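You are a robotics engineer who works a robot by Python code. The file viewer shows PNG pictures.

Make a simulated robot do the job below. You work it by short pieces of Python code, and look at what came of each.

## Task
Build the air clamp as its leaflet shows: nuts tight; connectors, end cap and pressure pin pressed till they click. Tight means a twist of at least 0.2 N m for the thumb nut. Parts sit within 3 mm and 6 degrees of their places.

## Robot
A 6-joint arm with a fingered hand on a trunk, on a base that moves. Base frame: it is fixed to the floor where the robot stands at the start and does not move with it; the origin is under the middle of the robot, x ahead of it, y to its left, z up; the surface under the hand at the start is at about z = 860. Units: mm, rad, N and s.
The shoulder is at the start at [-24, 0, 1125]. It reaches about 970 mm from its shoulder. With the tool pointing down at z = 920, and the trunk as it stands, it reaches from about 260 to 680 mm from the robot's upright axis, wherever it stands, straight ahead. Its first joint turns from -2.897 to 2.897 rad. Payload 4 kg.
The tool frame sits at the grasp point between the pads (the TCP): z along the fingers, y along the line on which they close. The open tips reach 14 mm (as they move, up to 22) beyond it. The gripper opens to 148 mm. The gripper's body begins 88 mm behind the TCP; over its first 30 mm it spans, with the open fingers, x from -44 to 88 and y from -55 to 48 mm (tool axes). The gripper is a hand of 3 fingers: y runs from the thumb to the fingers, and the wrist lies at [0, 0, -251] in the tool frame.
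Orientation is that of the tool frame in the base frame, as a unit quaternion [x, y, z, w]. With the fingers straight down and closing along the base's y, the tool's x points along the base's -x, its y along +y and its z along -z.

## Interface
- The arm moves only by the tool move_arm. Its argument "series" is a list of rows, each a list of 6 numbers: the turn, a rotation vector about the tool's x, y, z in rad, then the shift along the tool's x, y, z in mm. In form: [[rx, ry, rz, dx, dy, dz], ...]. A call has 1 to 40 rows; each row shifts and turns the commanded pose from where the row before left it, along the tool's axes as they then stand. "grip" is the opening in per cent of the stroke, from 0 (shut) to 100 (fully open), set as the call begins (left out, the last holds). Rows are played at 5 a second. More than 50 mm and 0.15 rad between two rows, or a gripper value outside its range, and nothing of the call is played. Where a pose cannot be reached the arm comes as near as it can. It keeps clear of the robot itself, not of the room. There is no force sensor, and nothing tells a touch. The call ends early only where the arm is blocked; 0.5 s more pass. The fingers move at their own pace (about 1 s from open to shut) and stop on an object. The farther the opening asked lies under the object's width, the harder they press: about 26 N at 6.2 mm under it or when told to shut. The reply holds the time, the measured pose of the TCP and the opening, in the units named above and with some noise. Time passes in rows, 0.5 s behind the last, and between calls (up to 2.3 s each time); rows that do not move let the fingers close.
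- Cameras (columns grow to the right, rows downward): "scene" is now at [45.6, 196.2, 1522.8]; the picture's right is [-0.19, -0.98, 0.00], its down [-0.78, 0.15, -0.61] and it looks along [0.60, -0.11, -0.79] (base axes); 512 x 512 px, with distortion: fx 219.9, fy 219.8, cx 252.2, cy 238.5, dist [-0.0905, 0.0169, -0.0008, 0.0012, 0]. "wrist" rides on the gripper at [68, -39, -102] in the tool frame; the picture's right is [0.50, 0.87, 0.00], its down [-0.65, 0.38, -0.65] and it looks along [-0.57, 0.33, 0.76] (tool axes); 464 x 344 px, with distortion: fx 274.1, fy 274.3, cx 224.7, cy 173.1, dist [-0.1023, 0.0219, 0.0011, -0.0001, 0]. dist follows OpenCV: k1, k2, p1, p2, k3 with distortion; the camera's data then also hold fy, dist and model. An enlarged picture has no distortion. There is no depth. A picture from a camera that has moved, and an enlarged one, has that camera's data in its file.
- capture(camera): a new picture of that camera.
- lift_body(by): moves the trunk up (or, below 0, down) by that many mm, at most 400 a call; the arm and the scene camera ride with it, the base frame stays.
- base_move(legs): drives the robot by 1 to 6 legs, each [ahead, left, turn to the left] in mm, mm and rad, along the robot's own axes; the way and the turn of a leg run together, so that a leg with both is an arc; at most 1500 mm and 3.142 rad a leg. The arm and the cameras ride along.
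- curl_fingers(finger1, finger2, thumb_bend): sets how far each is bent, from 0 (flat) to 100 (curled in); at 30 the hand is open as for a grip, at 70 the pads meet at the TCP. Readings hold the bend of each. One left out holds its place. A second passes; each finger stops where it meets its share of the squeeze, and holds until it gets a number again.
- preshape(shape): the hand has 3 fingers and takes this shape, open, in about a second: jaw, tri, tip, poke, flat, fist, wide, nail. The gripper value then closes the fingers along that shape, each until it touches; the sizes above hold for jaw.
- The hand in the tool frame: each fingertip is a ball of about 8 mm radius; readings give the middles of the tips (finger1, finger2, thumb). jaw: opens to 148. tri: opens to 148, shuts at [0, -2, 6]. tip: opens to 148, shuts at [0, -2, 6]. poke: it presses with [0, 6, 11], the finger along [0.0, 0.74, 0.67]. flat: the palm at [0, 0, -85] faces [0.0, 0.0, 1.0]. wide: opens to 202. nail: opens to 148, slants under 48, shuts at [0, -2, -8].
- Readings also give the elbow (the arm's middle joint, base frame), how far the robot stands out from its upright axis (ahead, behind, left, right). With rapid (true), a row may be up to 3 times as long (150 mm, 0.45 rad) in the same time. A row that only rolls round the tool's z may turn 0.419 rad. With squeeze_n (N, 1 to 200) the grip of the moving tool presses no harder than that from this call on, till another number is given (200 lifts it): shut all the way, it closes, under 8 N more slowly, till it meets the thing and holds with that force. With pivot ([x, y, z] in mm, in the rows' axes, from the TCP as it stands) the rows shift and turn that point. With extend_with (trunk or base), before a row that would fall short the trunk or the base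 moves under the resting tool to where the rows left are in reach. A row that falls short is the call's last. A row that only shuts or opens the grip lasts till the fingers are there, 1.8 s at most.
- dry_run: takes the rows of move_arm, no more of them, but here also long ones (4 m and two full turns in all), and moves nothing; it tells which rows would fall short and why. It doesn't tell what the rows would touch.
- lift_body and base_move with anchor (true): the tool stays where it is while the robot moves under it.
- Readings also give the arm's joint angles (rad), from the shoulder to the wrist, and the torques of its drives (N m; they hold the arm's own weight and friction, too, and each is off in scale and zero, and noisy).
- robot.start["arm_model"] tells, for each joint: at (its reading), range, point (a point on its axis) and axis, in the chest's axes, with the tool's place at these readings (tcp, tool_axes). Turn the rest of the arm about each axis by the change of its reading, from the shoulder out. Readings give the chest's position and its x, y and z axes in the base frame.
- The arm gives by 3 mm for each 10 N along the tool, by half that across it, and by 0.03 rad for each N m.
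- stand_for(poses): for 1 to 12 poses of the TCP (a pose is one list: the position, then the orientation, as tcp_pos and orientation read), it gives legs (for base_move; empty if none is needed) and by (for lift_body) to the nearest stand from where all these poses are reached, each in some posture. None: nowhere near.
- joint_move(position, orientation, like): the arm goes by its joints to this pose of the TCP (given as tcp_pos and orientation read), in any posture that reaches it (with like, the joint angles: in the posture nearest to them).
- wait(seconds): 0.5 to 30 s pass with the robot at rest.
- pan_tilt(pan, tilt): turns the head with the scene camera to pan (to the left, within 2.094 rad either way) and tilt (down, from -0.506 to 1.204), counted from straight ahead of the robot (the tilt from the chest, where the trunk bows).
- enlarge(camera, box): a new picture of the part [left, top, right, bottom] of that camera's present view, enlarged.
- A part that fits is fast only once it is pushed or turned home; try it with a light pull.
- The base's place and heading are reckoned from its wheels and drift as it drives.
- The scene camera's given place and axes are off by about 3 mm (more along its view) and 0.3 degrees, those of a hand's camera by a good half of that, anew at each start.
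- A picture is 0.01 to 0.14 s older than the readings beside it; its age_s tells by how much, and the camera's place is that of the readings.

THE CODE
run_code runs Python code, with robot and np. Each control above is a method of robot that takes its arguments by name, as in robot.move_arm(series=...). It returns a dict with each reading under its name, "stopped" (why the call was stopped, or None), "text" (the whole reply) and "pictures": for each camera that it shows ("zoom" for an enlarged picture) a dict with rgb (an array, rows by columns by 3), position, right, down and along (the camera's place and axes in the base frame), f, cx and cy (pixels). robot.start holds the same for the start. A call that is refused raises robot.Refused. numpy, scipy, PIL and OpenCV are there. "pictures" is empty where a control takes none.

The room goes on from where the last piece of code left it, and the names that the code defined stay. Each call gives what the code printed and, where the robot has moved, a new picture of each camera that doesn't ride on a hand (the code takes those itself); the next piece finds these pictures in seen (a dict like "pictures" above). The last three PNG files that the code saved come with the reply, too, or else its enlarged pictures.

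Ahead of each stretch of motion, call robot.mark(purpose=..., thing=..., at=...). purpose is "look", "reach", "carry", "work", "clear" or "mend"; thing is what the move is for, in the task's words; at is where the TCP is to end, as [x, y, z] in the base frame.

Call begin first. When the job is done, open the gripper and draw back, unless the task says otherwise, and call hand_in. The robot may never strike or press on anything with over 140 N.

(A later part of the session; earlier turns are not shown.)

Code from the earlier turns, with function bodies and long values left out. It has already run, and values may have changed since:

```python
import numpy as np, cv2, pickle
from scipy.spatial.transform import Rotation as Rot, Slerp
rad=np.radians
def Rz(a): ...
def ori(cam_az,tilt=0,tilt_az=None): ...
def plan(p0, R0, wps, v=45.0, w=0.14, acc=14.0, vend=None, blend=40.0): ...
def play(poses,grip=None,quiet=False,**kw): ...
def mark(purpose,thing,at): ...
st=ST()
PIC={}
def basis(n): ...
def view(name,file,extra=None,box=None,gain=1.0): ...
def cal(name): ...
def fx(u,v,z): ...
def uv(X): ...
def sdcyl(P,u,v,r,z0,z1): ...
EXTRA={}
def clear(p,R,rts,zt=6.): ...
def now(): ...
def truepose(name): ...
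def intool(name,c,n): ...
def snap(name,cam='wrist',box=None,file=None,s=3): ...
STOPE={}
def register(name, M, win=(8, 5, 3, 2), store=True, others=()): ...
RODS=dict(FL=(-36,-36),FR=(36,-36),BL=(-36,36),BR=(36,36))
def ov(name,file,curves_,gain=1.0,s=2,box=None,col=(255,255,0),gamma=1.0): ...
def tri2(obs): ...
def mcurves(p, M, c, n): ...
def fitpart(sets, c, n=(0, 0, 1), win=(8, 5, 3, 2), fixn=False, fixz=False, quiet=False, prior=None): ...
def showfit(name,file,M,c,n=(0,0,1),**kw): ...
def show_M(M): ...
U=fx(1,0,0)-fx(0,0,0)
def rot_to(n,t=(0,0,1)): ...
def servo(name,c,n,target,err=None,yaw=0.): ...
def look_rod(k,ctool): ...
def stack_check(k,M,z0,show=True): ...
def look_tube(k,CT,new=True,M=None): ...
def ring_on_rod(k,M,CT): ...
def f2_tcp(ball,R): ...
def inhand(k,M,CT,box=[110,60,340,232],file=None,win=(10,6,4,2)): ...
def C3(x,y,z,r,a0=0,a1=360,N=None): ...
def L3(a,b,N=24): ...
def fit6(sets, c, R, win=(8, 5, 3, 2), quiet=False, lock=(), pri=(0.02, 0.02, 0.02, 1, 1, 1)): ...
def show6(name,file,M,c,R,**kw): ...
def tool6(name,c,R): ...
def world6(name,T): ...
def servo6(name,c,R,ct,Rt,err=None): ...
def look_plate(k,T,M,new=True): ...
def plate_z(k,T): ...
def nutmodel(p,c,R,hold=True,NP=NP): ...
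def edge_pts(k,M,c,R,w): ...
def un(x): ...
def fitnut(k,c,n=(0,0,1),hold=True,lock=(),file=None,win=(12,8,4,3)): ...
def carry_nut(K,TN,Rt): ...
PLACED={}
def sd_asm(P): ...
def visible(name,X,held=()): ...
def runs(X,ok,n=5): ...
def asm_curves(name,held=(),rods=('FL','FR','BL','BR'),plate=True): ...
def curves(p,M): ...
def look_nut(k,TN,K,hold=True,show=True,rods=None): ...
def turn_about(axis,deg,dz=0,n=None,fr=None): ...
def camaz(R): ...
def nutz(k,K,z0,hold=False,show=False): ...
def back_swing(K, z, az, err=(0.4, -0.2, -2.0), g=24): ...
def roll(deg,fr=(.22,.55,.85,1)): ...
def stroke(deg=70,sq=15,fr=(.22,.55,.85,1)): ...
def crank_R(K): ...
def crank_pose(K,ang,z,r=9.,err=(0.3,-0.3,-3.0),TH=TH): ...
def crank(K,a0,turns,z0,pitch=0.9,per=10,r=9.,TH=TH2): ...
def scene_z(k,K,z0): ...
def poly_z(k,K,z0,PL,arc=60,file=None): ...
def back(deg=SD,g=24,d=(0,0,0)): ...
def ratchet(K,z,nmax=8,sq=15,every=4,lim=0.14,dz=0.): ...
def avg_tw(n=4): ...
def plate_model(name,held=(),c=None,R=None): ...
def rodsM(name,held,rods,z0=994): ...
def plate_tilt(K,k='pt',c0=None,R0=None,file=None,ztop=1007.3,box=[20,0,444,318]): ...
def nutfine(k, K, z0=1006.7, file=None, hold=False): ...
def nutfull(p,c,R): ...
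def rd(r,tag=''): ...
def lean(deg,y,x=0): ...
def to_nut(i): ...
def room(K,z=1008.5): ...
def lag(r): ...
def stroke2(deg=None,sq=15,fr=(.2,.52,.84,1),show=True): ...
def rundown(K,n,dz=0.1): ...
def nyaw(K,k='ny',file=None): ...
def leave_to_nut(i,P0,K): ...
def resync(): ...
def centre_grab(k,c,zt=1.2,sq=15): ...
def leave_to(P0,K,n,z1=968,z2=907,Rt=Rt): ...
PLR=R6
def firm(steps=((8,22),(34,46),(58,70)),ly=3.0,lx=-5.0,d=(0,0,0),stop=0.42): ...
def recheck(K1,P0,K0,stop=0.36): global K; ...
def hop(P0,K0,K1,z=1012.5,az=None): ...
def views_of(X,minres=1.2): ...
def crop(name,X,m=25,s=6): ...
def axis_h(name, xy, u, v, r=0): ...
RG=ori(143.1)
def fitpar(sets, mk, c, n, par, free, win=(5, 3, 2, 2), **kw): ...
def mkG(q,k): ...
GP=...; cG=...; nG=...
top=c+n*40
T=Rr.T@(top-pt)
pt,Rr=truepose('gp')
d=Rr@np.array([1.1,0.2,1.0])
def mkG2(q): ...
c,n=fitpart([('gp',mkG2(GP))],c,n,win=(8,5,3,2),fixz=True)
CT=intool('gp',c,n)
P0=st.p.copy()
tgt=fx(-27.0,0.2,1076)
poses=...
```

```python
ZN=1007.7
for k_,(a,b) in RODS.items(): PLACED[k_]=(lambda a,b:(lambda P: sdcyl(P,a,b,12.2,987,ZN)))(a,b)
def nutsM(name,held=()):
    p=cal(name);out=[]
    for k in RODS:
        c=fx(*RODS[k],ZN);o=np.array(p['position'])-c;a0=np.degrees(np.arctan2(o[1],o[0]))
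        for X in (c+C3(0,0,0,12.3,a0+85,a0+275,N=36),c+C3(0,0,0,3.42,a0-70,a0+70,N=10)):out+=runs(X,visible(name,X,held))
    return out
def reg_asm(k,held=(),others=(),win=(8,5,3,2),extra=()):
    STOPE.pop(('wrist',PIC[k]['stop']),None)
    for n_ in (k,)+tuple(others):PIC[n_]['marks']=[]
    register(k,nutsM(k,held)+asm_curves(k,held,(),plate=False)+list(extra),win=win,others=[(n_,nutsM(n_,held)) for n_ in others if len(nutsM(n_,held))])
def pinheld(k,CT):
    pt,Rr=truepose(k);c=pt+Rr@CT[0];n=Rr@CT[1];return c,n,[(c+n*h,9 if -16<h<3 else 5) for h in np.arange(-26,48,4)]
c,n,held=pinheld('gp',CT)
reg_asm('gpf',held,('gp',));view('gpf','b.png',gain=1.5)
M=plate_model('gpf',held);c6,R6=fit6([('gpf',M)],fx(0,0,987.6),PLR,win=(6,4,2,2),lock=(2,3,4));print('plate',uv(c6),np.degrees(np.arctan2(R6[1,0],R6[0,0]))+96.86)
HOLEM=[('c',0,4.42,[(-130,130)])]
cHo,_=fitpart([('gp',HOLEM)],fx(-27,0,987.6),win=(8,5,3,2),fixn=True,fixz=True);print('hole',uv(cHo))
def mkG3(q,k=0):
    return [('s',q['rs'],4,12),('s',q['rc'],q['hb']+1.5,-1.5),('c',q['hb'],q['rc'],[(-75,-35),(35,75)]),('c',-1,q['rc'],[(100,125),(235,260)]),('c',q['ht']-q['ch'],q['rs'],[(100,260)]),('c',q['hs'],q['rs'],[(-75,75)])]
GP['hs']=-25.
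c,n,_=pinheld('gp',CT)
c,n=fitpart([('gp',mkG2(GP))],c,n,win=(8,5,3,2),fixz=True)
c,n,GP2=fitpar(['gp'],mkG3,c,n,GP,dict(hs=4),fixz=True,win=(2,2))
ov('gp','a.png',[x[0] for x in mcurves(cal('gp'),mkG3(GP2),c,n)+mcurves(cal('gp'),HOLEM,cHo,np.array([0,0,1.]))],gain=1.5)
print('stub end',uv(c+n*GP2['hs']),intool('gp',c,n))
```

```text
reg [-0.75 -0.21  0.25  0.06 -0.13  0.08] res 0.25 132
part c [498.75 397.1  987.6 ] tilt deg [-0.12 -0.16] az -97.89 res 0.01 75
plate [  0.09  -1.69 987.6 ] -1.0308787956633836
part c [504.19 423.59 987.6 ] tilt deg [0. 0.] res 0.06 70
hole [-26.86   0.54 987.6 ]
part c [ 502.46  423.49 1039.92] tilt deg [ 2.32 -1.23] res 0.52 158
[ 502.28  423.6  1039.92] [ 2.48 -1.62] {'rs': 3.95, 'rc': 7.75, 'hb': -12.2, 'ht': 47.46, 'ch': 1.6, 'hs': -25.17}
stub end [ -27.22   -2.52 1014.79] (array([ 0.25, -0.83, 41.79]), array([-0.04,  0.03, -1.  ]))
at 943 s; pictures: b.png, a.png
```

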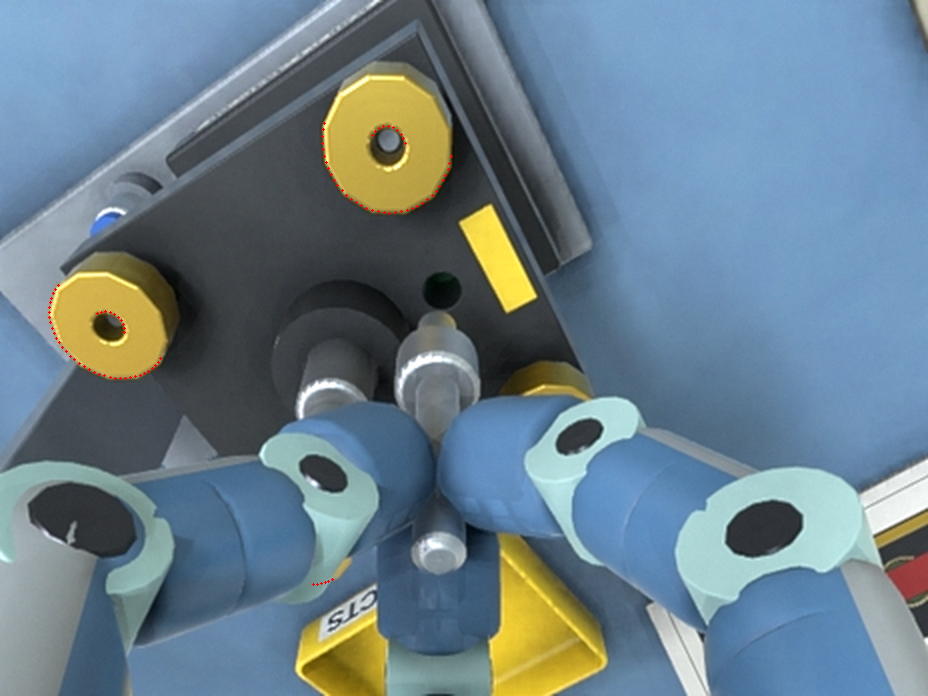

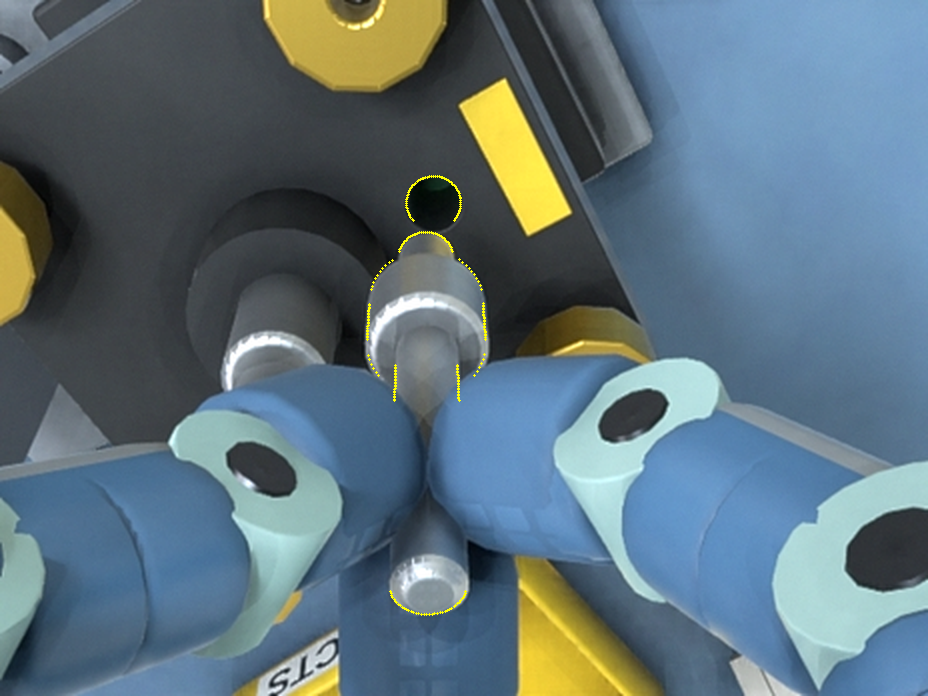

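```python
GP=GP2;PLC=fx(-0.1,-0.3,987.6);PLR=Rz(rad(-0.9))@Rot.from_euler('z',np.arctan2(U[1],U[0])).as_matrix()
CT=intool('gp',c,n)
nn=0.7*n+0.3*np.array([0,0,1.]);nn/=np.linalg.norm(nn)
p1,R1=servo('gp',c+n*GP['hs'],nn,cHo+[0,0,5.5])
print(uv(p1),clear(p1-[0,0,16],R1,12))
play(plan(st.p,st.R,[(p1,R1)],v=8,acc=4))
def look_pin(k='gp'):
    global CT,cHo
    snap(k,box=[170,55,290,145],s=2);snap(k+'t',box=[170,110,290,200],s=2);snap(k+'f',box=[90,0,370,210],s=2)
    c,n,held=pinheld(k,CT);reg_asm(k+'f',held)
    Ma=[m for m in mkG3(GP) if not(m[0]=='c' and m[1]>40)];Mb=[m for m in mkG3(GP) if m[0]=='c' and m[1]>40]
    c,n,held=pinheld(k,CT);c,n=fitpart([(k,Ma),(k+'t',Mb)],c,n,win=(8,5,3,2),fixz=True);CT=intool(k,c,n)
    HM=[('c',0,4.42,[(-85,85)])];h,_=fitpart([(k,HM)],cHo,win=(6,4,2),fixn=True,fixz=True,quiet=True)
    e=c+n*GP['hs'];print('hole',uv(h),'stub',uv(e),'tool',CT,'err',truepose(k)[0]-st.p)
    ov(k,'a.png',[x[0] for x in mcurves(cal(k),Ma,c,n)+mcurves(cal(k),HM,h,np.array([0,0,1.]))],gain=1.5);view(k+'f','b.png',gain=1.5)
    return c,n,e,h
c,n,e,h=look_pin()
```

```text
[ -27.72    1.08 1054.35] [('prod', (8.9, 'f')), ('nutBL', (21.0, 'f')), ('boss', (21.4, 'f'))]
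t 944.4 tcp [ 503.1  422.5 1058.7] err [-1.73 -1.88  4.35] rot err deg [0.38 0.18 0.16] w 4.5 stopped None
  tips [[7.9, 4.0, 5.5], [-7.8, 3.5, 5.9], [0.8, -8.9, 4.8]] q [-0.51, 0.38, 0.0, 1.557, -0.106, 1.082, 0.492] tau [-0.7, -24.4, -0.36, -5.65, -0.13, 0.07, -0.19]
reg [-0.16 -0.87  0.8   0.09 -0.05  0.1 ] res 0.26 106
part c [ 503.64  422.73 1016.48] tilt deg [ 1.04 -0.52] res 0.46 161
hole [-26.9    0.68 987.6 ] stub [-26.11  -0.38 991.32] tool (array([ 0.2 , -0.78, 41.79]), array([-0.04,  0.03, -1.  ])) err [-1.55 -1.    3.93]
at 944 s; pictures: scene, a.png, b.png
```

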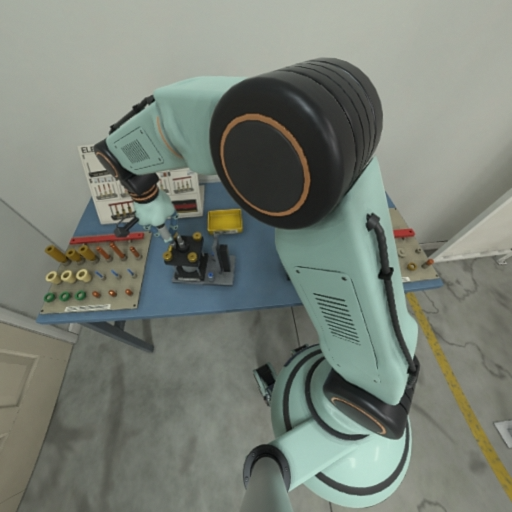

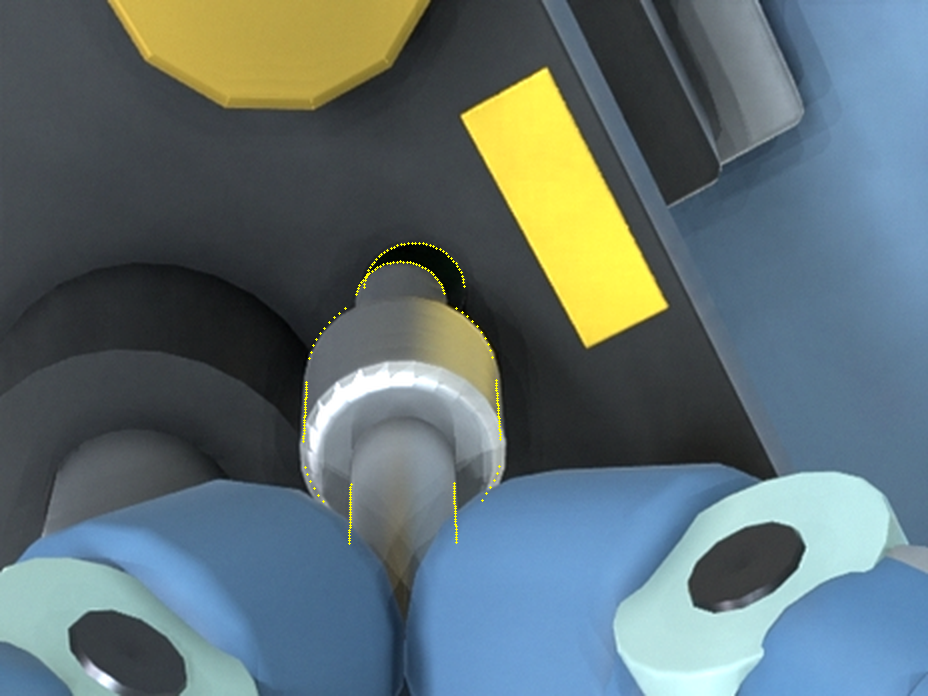

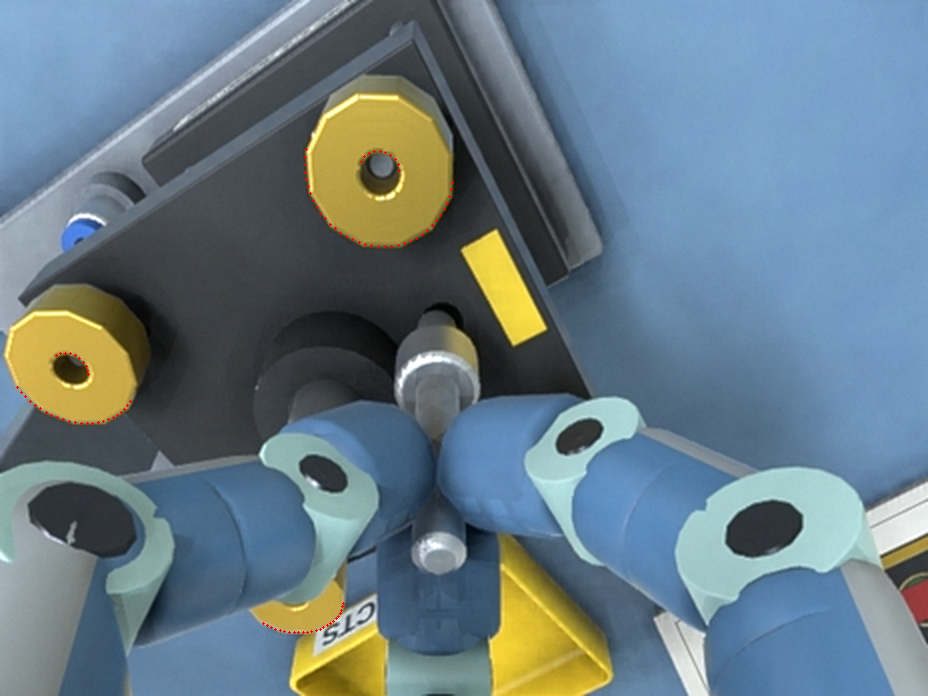

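```python
d=(h-e)*[1,1,0];P0=st.p.copy();R0=st.R.copy()
r=play([(P0+d+[0,0,-.5],R0),(P0+d+[0,0,-2.8],R0),(P0+d+[0,0,-5.5],R0)])
c,n,e,h=look_pin()
```

```text
t 945.3 tcp [ 504.9  425.7 1055. ] err [-1.08  0.66  6.15] rot err deg [0.47 0.12 0.16] w 4.5 stopped None
  tips [[7.9, 4.0, 5.5], [-7.8, 3.5, 5.9], [0.8, -8.9, 4.8]] q [-0.508, 0.389, 0.0, 1.555, -0.106, 1.075, 0.49] tau [-0.93, -24.32, -0.65, -5.8, -0.16, 0.1, -0.11]
reg [-1.32  0.08  1.01 -0.01 -0.08  0.14] res 0.24 103
part c [ 505.35  423.41 1012.85] tilt deg [ 1.62 -0.51] res 0.41 160
hole [-27.01   1.55 987.6 ] stub [-26.96   0.98 987.69] tool (array([ 0.31, -1.12, 41.78]), array([-0.04,  0.04, -1.  ])) err [-0.66 -0.98  5.8 ]
at 945 s; pictures: scene, a.png, b.png
```

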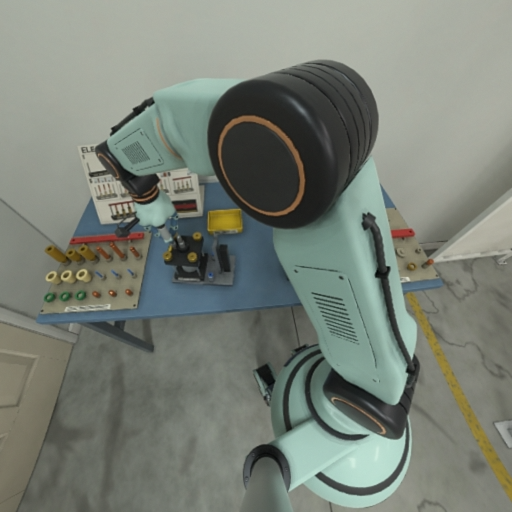

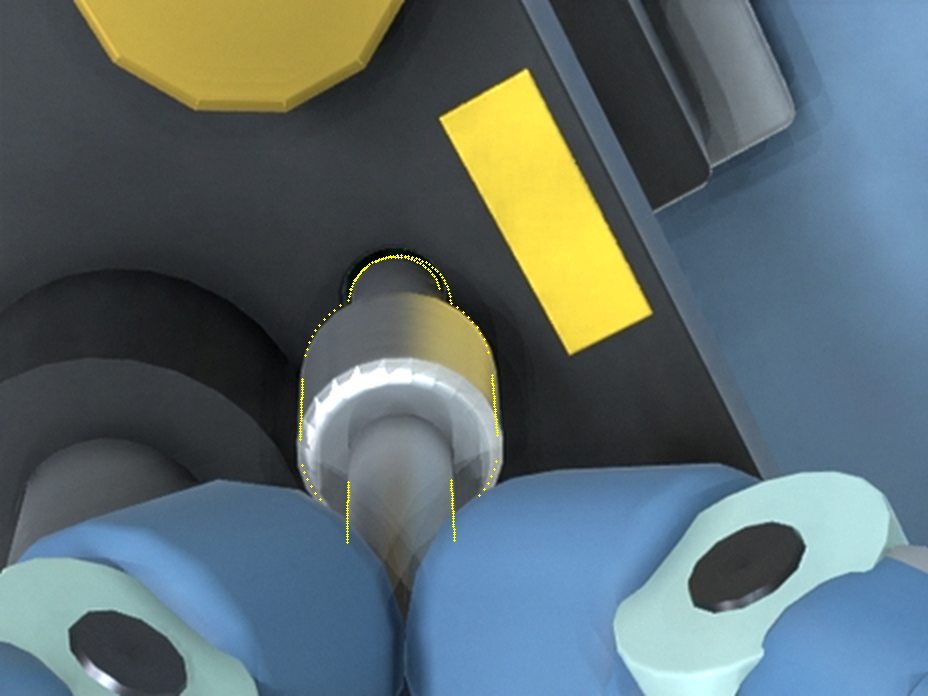

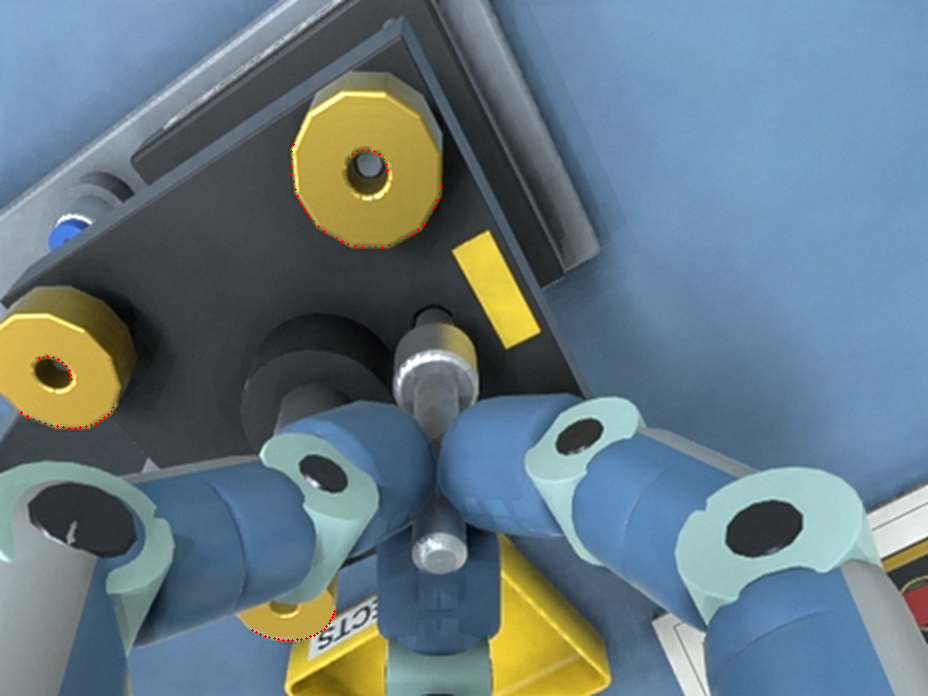

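```python
d=fx(0,-1.0,0)-fx(0,0,0);P0=st.p.copy()
r=play([(P0+d*.6+[0,0,-3],R0),(P0+d+[0,0,-7],R0)])
if r['joint torques'][1]<-21:
    r=play([(P0+d+[0,0,-11],R0),(P0+d+[0,0,-14],R0)])
GPs=dict(GP);_mk=mkG3
mkG3=lambda q,k=0:[m for m in _mk(q) if not(m[0]=='c' and m[1]<-20)]
c,n,e,h=look_pin();print('collar bottom',uv(c+n*GP['hb']))
```

```text
t 946.2 tcp [ 504.   423.3 1048.2] err [-0.99 -1.86  6.35] rot err deg [0.47 0.12 0.16] w 4.6 stopped None
  tips [[7.9, 4.0, 5.5], [-7.8, 3.5, 5.9], [0.4, -10.3, 5.3]] q [-0.508, 0.393, 0.0, 1.571, -0.108, 1.056, 0.494] tau [-0.55, -24.15, -0.65, -5.43, -0.1, 0.1, -0.15]
t 947.1 tcp [ 505.1  424.  1041.3] err [ 0.11 -1.16  6.45] rot err deg [0.47 0.12 0.16] w 4.8 stopped None
  tips [[7.9, 4.0, 5.5], [-7.8, 3.5, 5.9], [0.4, -9.4, 5.0]] q [-0.506, 0.4, 0.0, 1.581, -0.108, 1.037, 0.494] tau [-0.77, -23.98, -0.5, -5.18, -0.09, 0.14, -0.17]
reg [-0.77 -0.84  0.61 -0.02  0.11 -0.03] res 0.26 86
part c [504.45 422.9  998.51] tilt deg [ 1.27 -1.04] res 0.52 114
hole [-26.23   1.35 987.6 ] stub [-26.6    0.28 973.36] tool (array([ 0.36, -0.84, 41.79]), array([-0.05,  0.04, -1.  ])) err [-0.81 -1.77  5.46]
collar bottom [-26.4    0.59 986.32]
at 947 s; pictures: scene, a.png, b.png
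```

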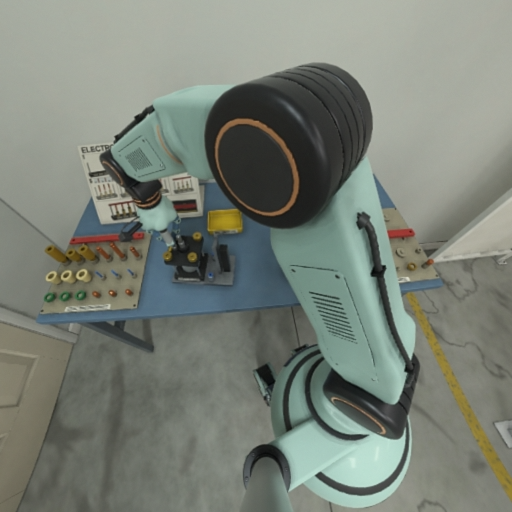

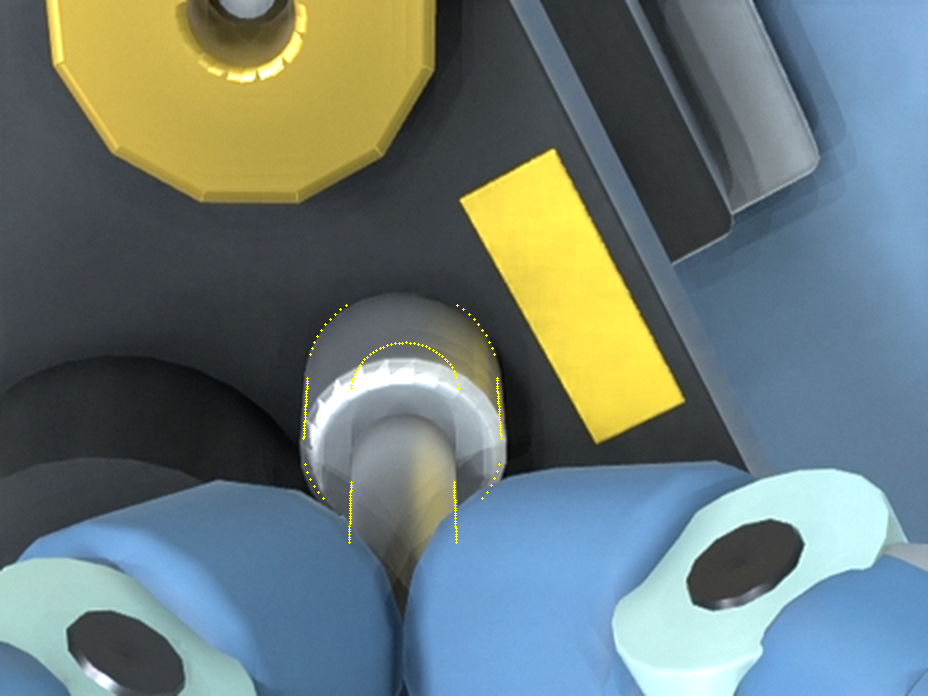

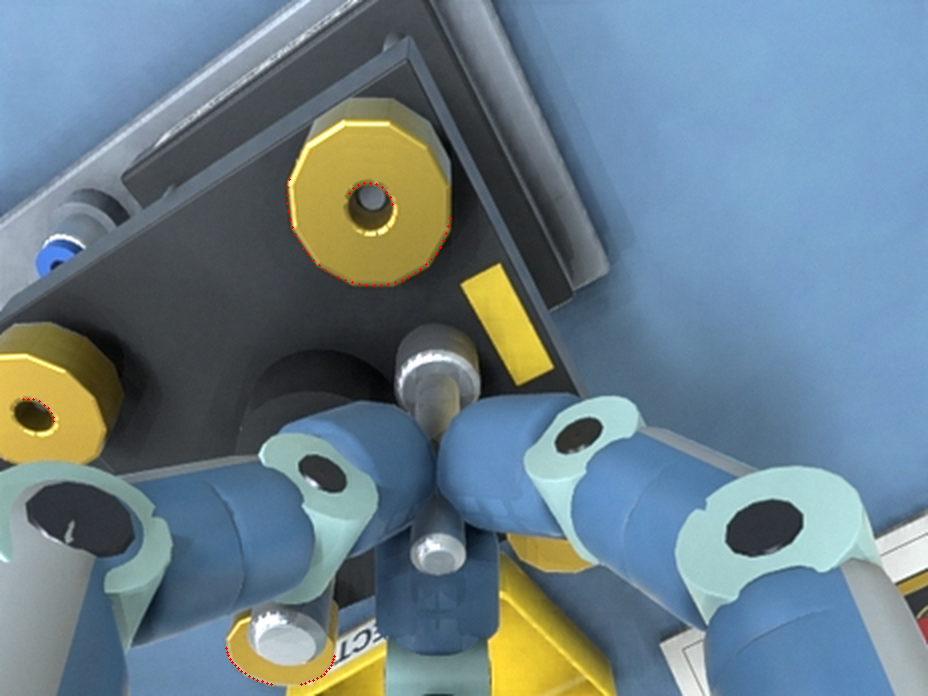

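```python
P0=st.p.copy()
r=play([(P0+[0,0,-2.2],R0)])
mark('clear','guide pin',st.p+[0,0,60])
r=play([(st.p+[0,0,.6],R0)]*2,grip=14)
snap('gp',box=[150,60,310,210],s=2);snap('gpf',box=[90,0,370,210],s=2)
c,n,held=pinheld('gp',CT);reg_asm('gpf',held)
c,n=fitpart([('gp',mkG(GP,0))],fx(-26.9,0.5,999.8),[0,0,1],win=(8,5,3,2));print(uv(c),uv(c+n*GP['hb']),uv(c+n*GP['ht']));showfit('gp','a.png',mkG(GP,0),c,n,gain=1.4)
```

```text
t 947.4 tcp [ 505.2  424.  1040.9] err [ 0.21 -1.16  8.25] rot err deg [0.41 0.02 0.16] w 5.3 stopped None
  tips [[7.1, 3.8, 4.7], [-7.8, 3.5, 5.9], [0.4, -9.4, 5.0]] q [-0.506, 0.4, 0.0, 1.581, -0.108, 1.035, 0.494] tau [-0.83, -20.68, -0.5, -4.37, -0.01, 0.07, -0.09]
t 948.6 tcp [ 504.5  423.7 1038.8] err [-0.49 -1.46  5.55] rot err deg [0.38 0.18 0.16] w 20.8 stopped None
  tips [[16.3, 9.4, 6.2], [-15.5, 8.8, 6.4], [-1.4, -18.1, 5.8]] q [-0.506, 0.401, 0.0, 1.583, -0.108, 1.033, 0.494] tau [-0.91, -24.73, -0.65, -5.75, -0.05, 0.17, -0.14]
reg [-1.06 -1.2   1.03  0.07 -0.06 -0.14] res 0.24 100
part c [ 502.33  424.33 1003.15] tilt deg [-0.7   0.44] res 0.24 178
[ -27.38   -1.39 1003.15] [-27.3   -1.23 990.95] [ -27.67   -2.01 1050.61]
at 949 s; pictures: scene, a.png
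```

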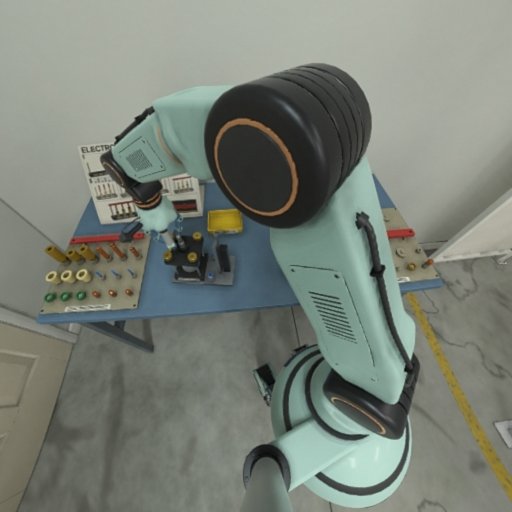

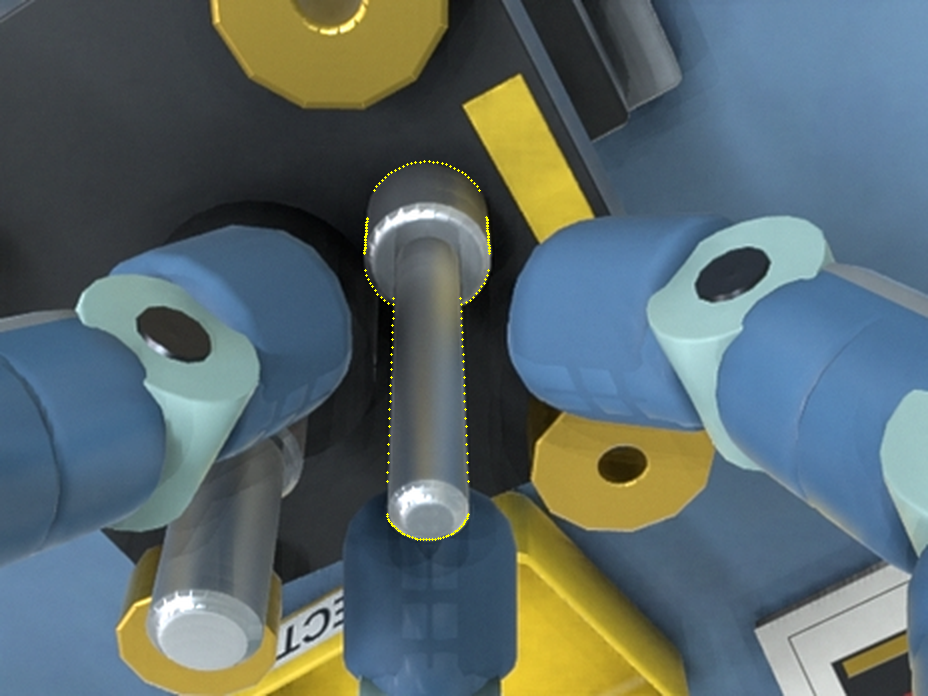

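```python
resync()
PLACED['gpin']=lambda P: np.minimum(sdcyl(P,-26.9,0.4,4,987,1048),sdcyl(P,-26.9,0.4,7.8,987,1000));EXTRA['gpin']=PLACED['gpin']
for z in (1015,1017,1019,1022):print(z,clear(fx(0,0,z),ori(203.1),21),clear(fx(0,0,z),ori(203.1),27))
BRS=np.array([441,-354.0,886.8]);P0=st.p.copy();R0=st.R.copy()
wps=[(np.r_[P0[:2],1098],RG),(np.r_[565,100,1090],RG),(np.r_[520,-150,1030],RG),(np.r_[BRS[:2],965],RG),(np.r_[BRS[:2],912],RG)]
poses=plan(P0,R0,wps,v=46,acc=14,vend=9,blend=24)
print([[c for c in clear(p_,R_,31) if c[0]!='gpin'][0][1][0] for p_,R_ in poses],len(poses))
```

```text
resync [-0.49 -1.46  5.55] [0.38 0.18 0.16]
1015 [('boss', (-1.1, 'f')), ('prod', (4.6, 'f')), ('nutFL', (5.1, 'f'))] [('nutFL', (1.8, 'f')), ('nutBL', (1.9, 'f')), ('boss', (3.6, 'f'))]
1017 [('boss', (0.6, 'f')), ('prod', (4.6, 'f')), ('nutFL', (6.5, 'f'))] [('nutFL', (3.2, 'f')), ('nutBL', (3.2, 'f')), ('boss', (4.7, 'f'))]
1019 [('boss', (2.4, 'f')), ('prod', (4.6, 'f')), ('nutFL', (7.9, 'f'))] [('nutFL', (4.6, 'f')), ('nutBL', (4.6, 'f')), ('boss', (5.9, 'f'))]
1022 [('prod', (4.6, 'f')), ('boss', (5.2, 'f')), ('nutFL', (10.1, 'f'))] [('nutFL', (6.7, 'f')), ('nutBL', (6.7, 'f')), ('boss', (8.1, 'f'))]
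[13.8, 21.6, 33.4, 32.8, 45.3, 50.8, 64.9, 94.7, 105.1, 85.2, 69.3, 73.4, 90.3, 102.6, 125.4, 152.2, 182.1, 216.8, 254.4, 292.6, 318.3, 323.5, 323.5, 323.5] 24
at 949 s; pictures: none, as the robot has not moved
```

```python
mark('reach','brass ring',np.r_[BRS[:2],891])
play(poses,grip=30);resync()
snap('br',box=[150,60,310,180],s=2)
def mkB(q,k=0):
    return [('c',0,q['ro'],[(75,285)]),('c',0,q['ri'],[(-85,85)]),('c',q['hb'],q['ro'],[(-70,-30),(30,70)]),('c',0,q['ri'],[(110,250)])]
cB,nB,BP=fitpar(['br'],mkB,BRS,[0,0,1],dict(ro=14,ri=8.5,hb=-10),dict(ro=.6,ri=.5,hb=3),win=(14,9,5,3,2),fixn=True,fixz=True)
showfit('br','a.png',mkB(BP),cB,nB,gain=1.2);print(intool('br',cB,nB))
snap('pts',cam='scene',box=[155,220,220,285],s=2);view('pts','c.png',gain=1.8)
snap('brw',s=2,file='b.png')
```

```text
t 953.8 tcp [ 439.7 -354.6  916.1] err [-1.3 -0.6  4.1] rot err deg [ 0.   -0.41  0.06] w 43.7 stopped None
  tips [[25.9, 15.0, 6.3], [-26.8, 14.6, 6.1], [0.1, -30.0, 6.4]] q [1.258, 0.567, 0.0, 1.852, 0.208, 0.688, -1.48] tau [1.2, -25.09, -0.49, -3.97, -0.14, 0.09, -0.08]
resync [-1.3 -0.6  4.1] [ 0.   -0.41  0.06]
[ 441.13 -354.34  886.8 ] [0. 0.] {'ro': 14.04, 'ri': 8.66, 'hb': -10.0}
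(array([-0.65,  0.77, 29.44]), array([-0.  ,  0.01, -1.  ]))
at 954 s; pictures: scene, a.png, c.png, b.png
```

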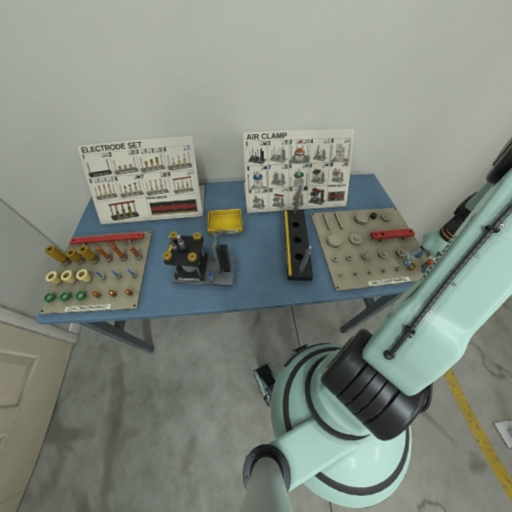

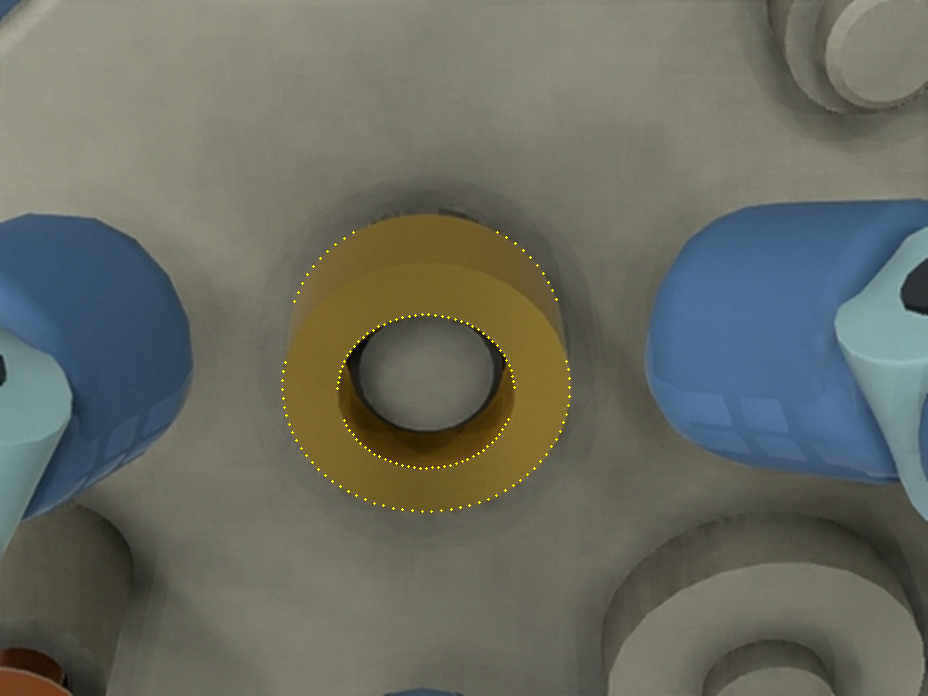

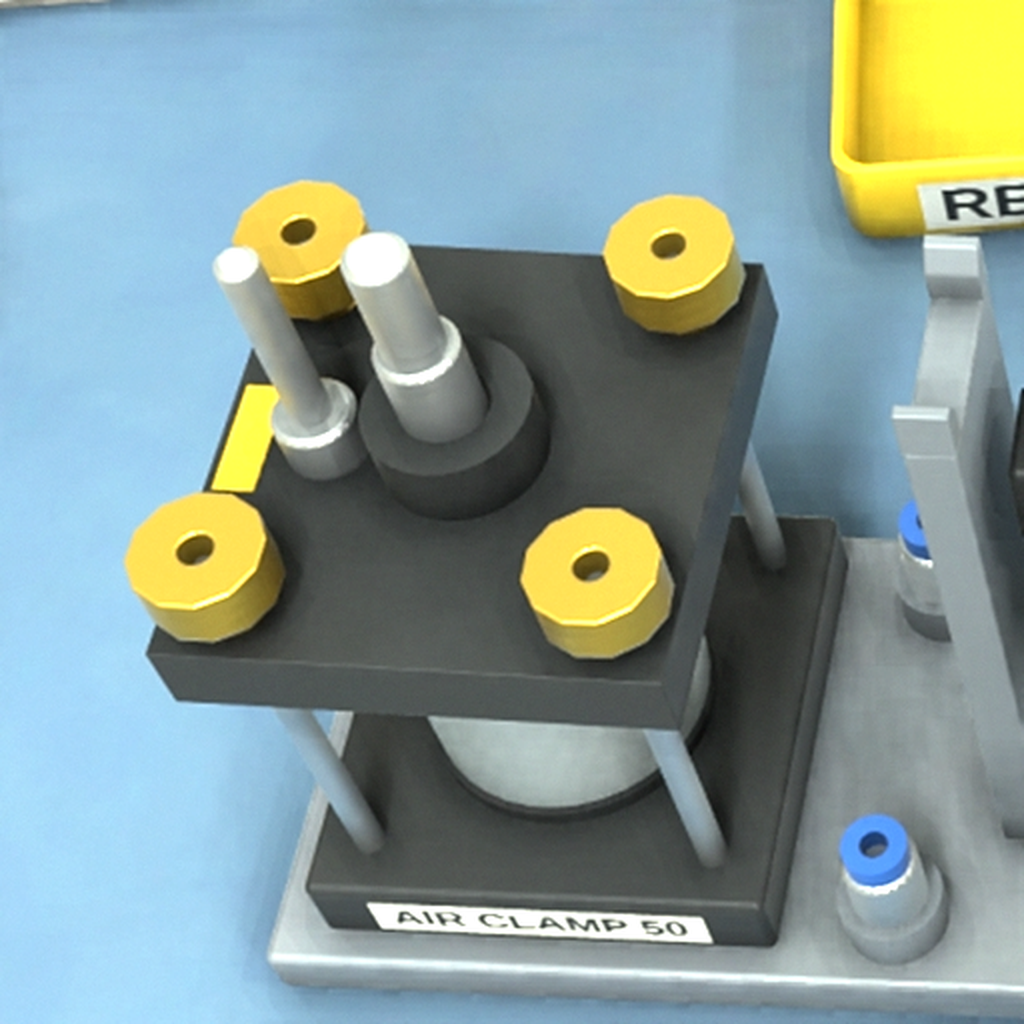

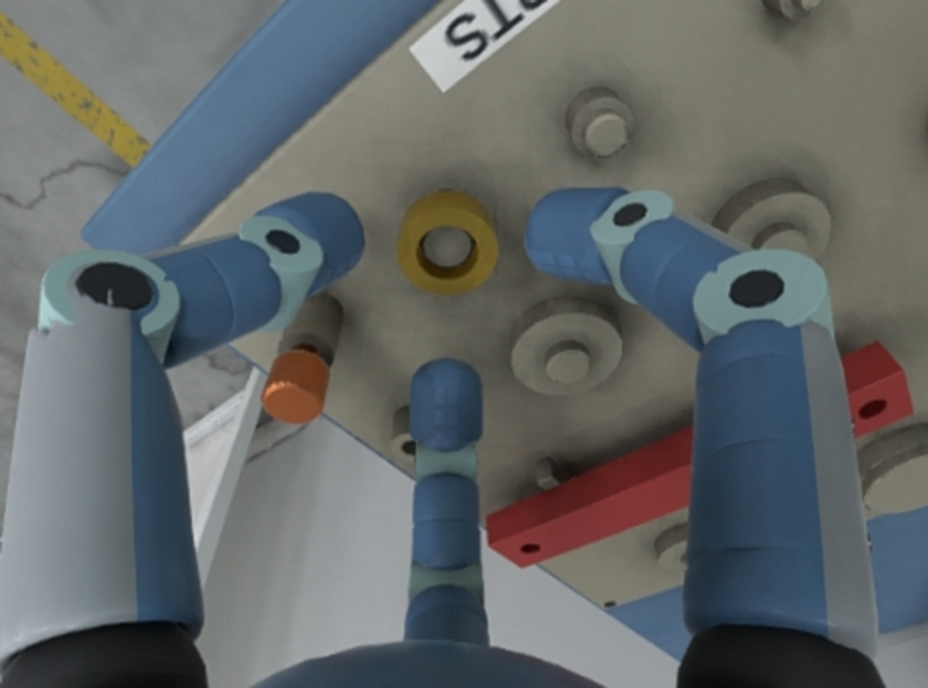

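```python
snap('pp1',box=[105,135,215,220],s=2);view('pp1','c.png',gain=1.3)
T,_=intool('br',cB,nB);pt,Rr=truepose('br');d=Rr@(T-[0,0.8,2.2]);P0=st.p.copy()
play(plan(P0,st.R,[(P0+d,RG)],v=12,acc=6),quiet=True)
snap('br',box=[150,80,310,200],s=2);c,n=fitpart([('br',mkB(BP))],cB,win=(14,9,5,3,2),fixn=True);T,_=intool('br',c,n);
c2,n=fitpart([('br',mkB(BP))],np.r_[c[:2],886.8],win=(8,5,3,2),fixn=True,fixz=True);T2,_=intool('br',c2,n);print(T,T2)
T=(T+T2)/2;d=Rr@((T-[0,0.8,2.2])*.85) if np.abs(T-[0,.8,2.2]).max()>1.2 else np.zeros(3)
r=play([(st.p+d,RG)]*4,grip=0,squeeze_n=12)
def mkB2(q,k=0):
    return [('c',0,q['ro'],[(95,160),(200,265)]),('c',0,q['ri'],[(-85,85)]),('c',q['hb'],q['ro'],[(-28,28)]),('c',0,q['ri'],[(110,250)])]
CT=inhand('br',mkB2(BP),(np.array([0,1.,2.2]),np.array([0,0,-1.])),box=[150,80,310,200],file='a.png')
```

```text
part c [ 441.03 -354.09  887.2 ] tilt deg [0. 0.] res 0.01 154
part c [ 441.28 -354.27  886.8 ] tilt deg [0. 0.] res 0.24 154
[-0.1   1.24  0.47] [-0.38  1.4   0.87]
t 956.2 tcp [ 441.2 -353.3  887.7] err [ 0.6   1.92 -2.47] rot err deg [-0.03  0.16  0.16] w 21.2 stopped None
  tips [[16.7, 9.8, 7.3], [-18.2, 10.5, 5.3], [-0.2, -19.6, 5.6]] q [1.248, 0.623, 0.0, 1.847, 0.209, 0.642, -1.477] tau [1.2, -24.92, -0.35, -4.36, 0.0, -0.14, -0.13]
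part c [ 441.19 -354.26  886.88] tilt deg [ 0.02 -0.03] res 0.01 128
  in tool [-0.75  0.14  2.17] tilt deg [ 0.07 -0.1 ]
at 956 s; pictures: scene, c.png, a.png
```

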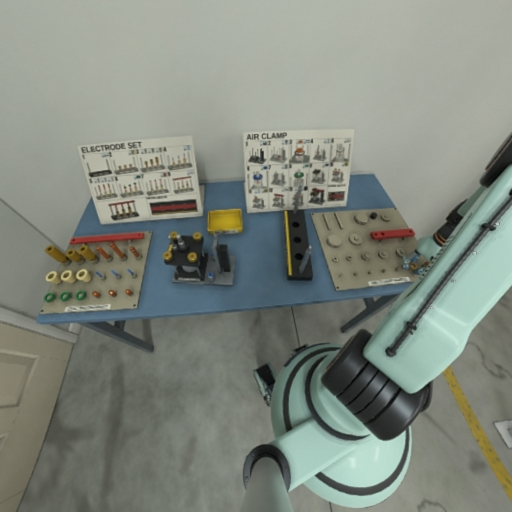

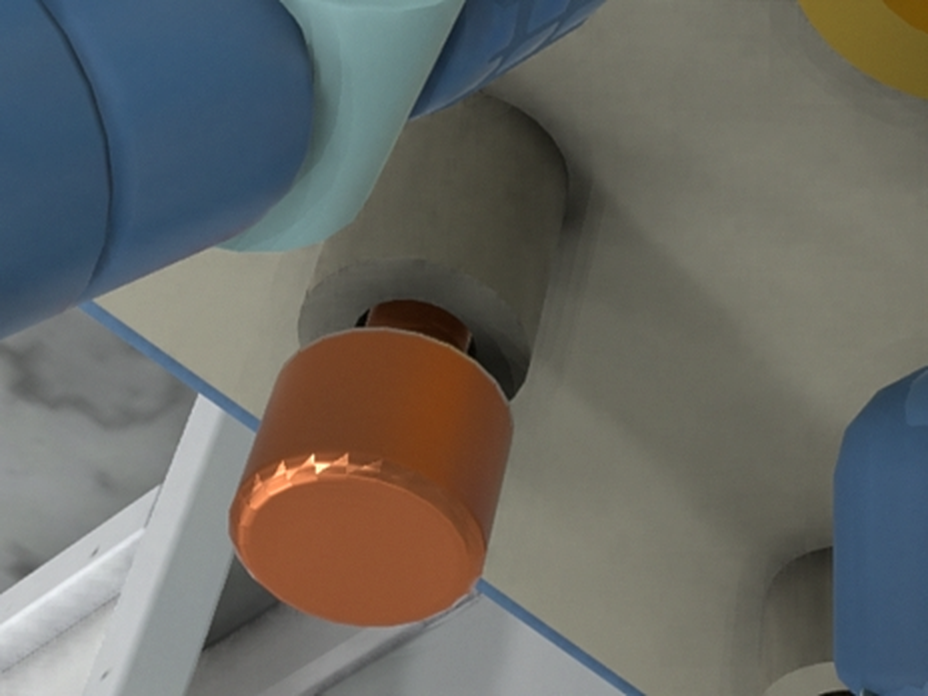

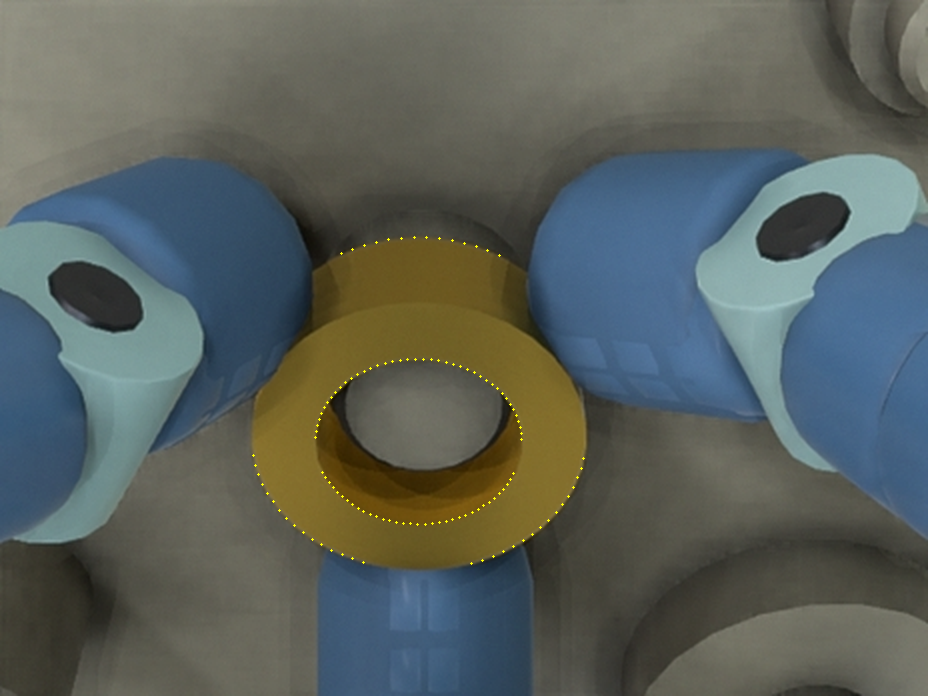

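```python
RR=ori(203.1);P0=st.p.copy();tgt=fx(0,-0.3,1084);mark('carry','brass ring',fx(0,0,1017))
poses=[(P0+[0,0,3],RG),(P0+[0,0,10],RG)]
poses+=plan(poses[-1][0],RG,[(P0+[0,0,75],RG),(np.r_[525,-150,1040],ori(160)),(np.r_[565,100,1104],ori(185)),(np.r_[tgt[:2],1112],RR),(tgt,RR)],v=42,acc=13,vend=6,blend=22)
print(len(poses),min((clear(p_,R_,21)[0] for p_,R_ in poses),key=lambda x:x[1][0]))
play(poses);resync()
snap('brf',box=[90,0,370,210],s=2);view('brf','b.png',gain=1.5)
snap('br',box=[150,60,310,180],s=2);view('br','a.png',gain=1.4)
```

```text
28 ('prod', (21.1, 'f'))
t 962.3 tcp [ 503.1  398.2 1079.7] err [ 2.96  1.18 -4.3 ] rot err deg [-0.21  0.24 -0.44] w 22.5 stopped None
  tips [[16.9, 8.9, 5.8], [-17.4, 9.6, 5.8], [-0.2, -19.6, 5.6]] q [-0.463, 0.319, 0.0, 1.587, -0.066, 1.122, -0.614] tau [-0.97, -22.42, -0.33, -5.48, -0.05, 0.11, -0.12]
resync [ 2.96  1.18 -4.3 ] [-0.21  0.24 -0.44]
at 962 s; pictures: scene, b.png, a.png
```

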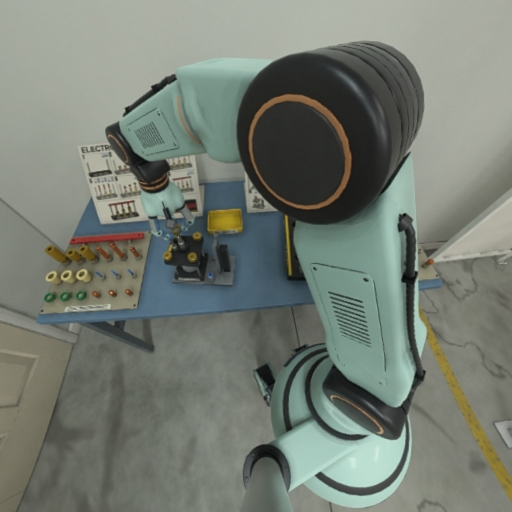

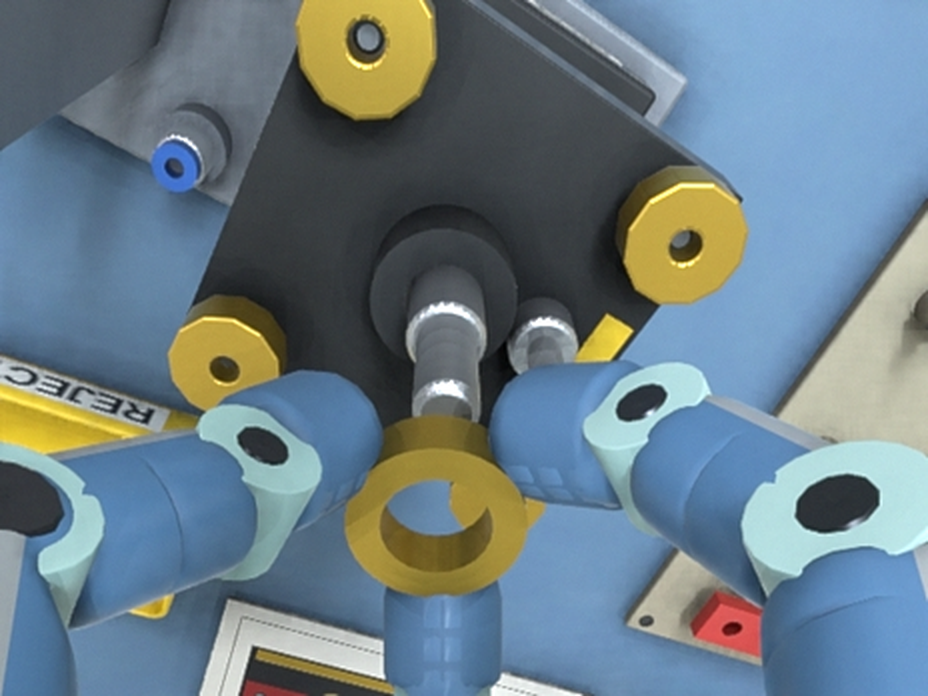

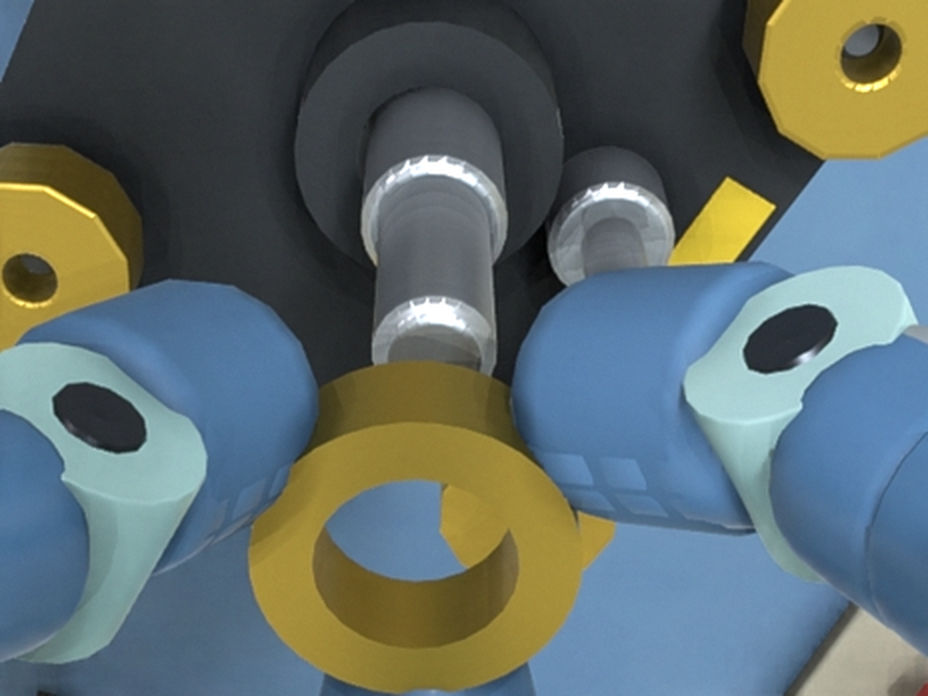

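```python
def ringheld(k,CT):
    pt,Rr=truepose(k);c=pt+Rr@CT[0];n=Rr@CT[1];e1,e2,_=basis(n)
    return c,n,[(c-n*h+11.3*(np.cos(a)*e1+np.sin(a)*e2),4.2) for a in np.linspace(0,6.28,16) for h in (2,8)]
c,n,held=ringheld('br',CT);reg_asm('brf',held);view('brf','b.png',gain=1.5)
c,n,held=ringheld('br',CT);c,n=fitpart([('br',mkB2(BP))],c,n,win=(8,5,3,2));CT=intool('br',c,n);print(CT,uv(c))
PRM=[('s',8,-19,-2),('s',6,6,24),('c',-1,8,[(95,130),(230,265)])]
cR,nR=fitpart([('br',PRM)],fx(0,-0.3,1024.8),win=(8,5,3,2),fixz=True);print('rod',uv(cR),uv(cR+28*nR),np.degrees(nR[:2]))
cBo,_=fitpart([('br',[('c',0,16,[(-120,120)])])],fx(0,0,1003.6),win=(8,5,3,2),fixz=True,fixn=True);print('boss',uv(cBo))
ov('br','a.png',[x[0] for x in mcurves(cal('br'),PRM,cR,nR)+mcurves(cal('br'),mkB2(BP),c,n)+mcurves(cal('br'),[('c',0,16,[(-120,120)])],cBo,np.array([0,0,1.]))],gain=1.4)
```

```text
reg [-0.32  0.08  0.22 -0.01 -0.03 -0.04] res 0.24 102
part c [ 504.94  397.7  1078.7 ] tilt deg [-1.54 -0.67] res 0.02 124
(array([-0.94, -0.09,  1.44]), array([ 0.03, -0.02, -1.  ])) [  -1.24    4.38 1078.7 ]
part c [ 499.72  397.26 1024.8 ] tilt deg [-0.6  -0.27] res 0.03 108
rod [  -0.19   -0.75 1024.8 ] [  -0.03   -1.03 1052.8 ] [-0.6  -0.27]
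part c [ 500.81  397.06 1003.6 ] tilt deg [0. 0.] res 0.01 64
boss [  -0.12    0.36 1003.6 ]
at 962 s; pictures: b.png, a.png
```

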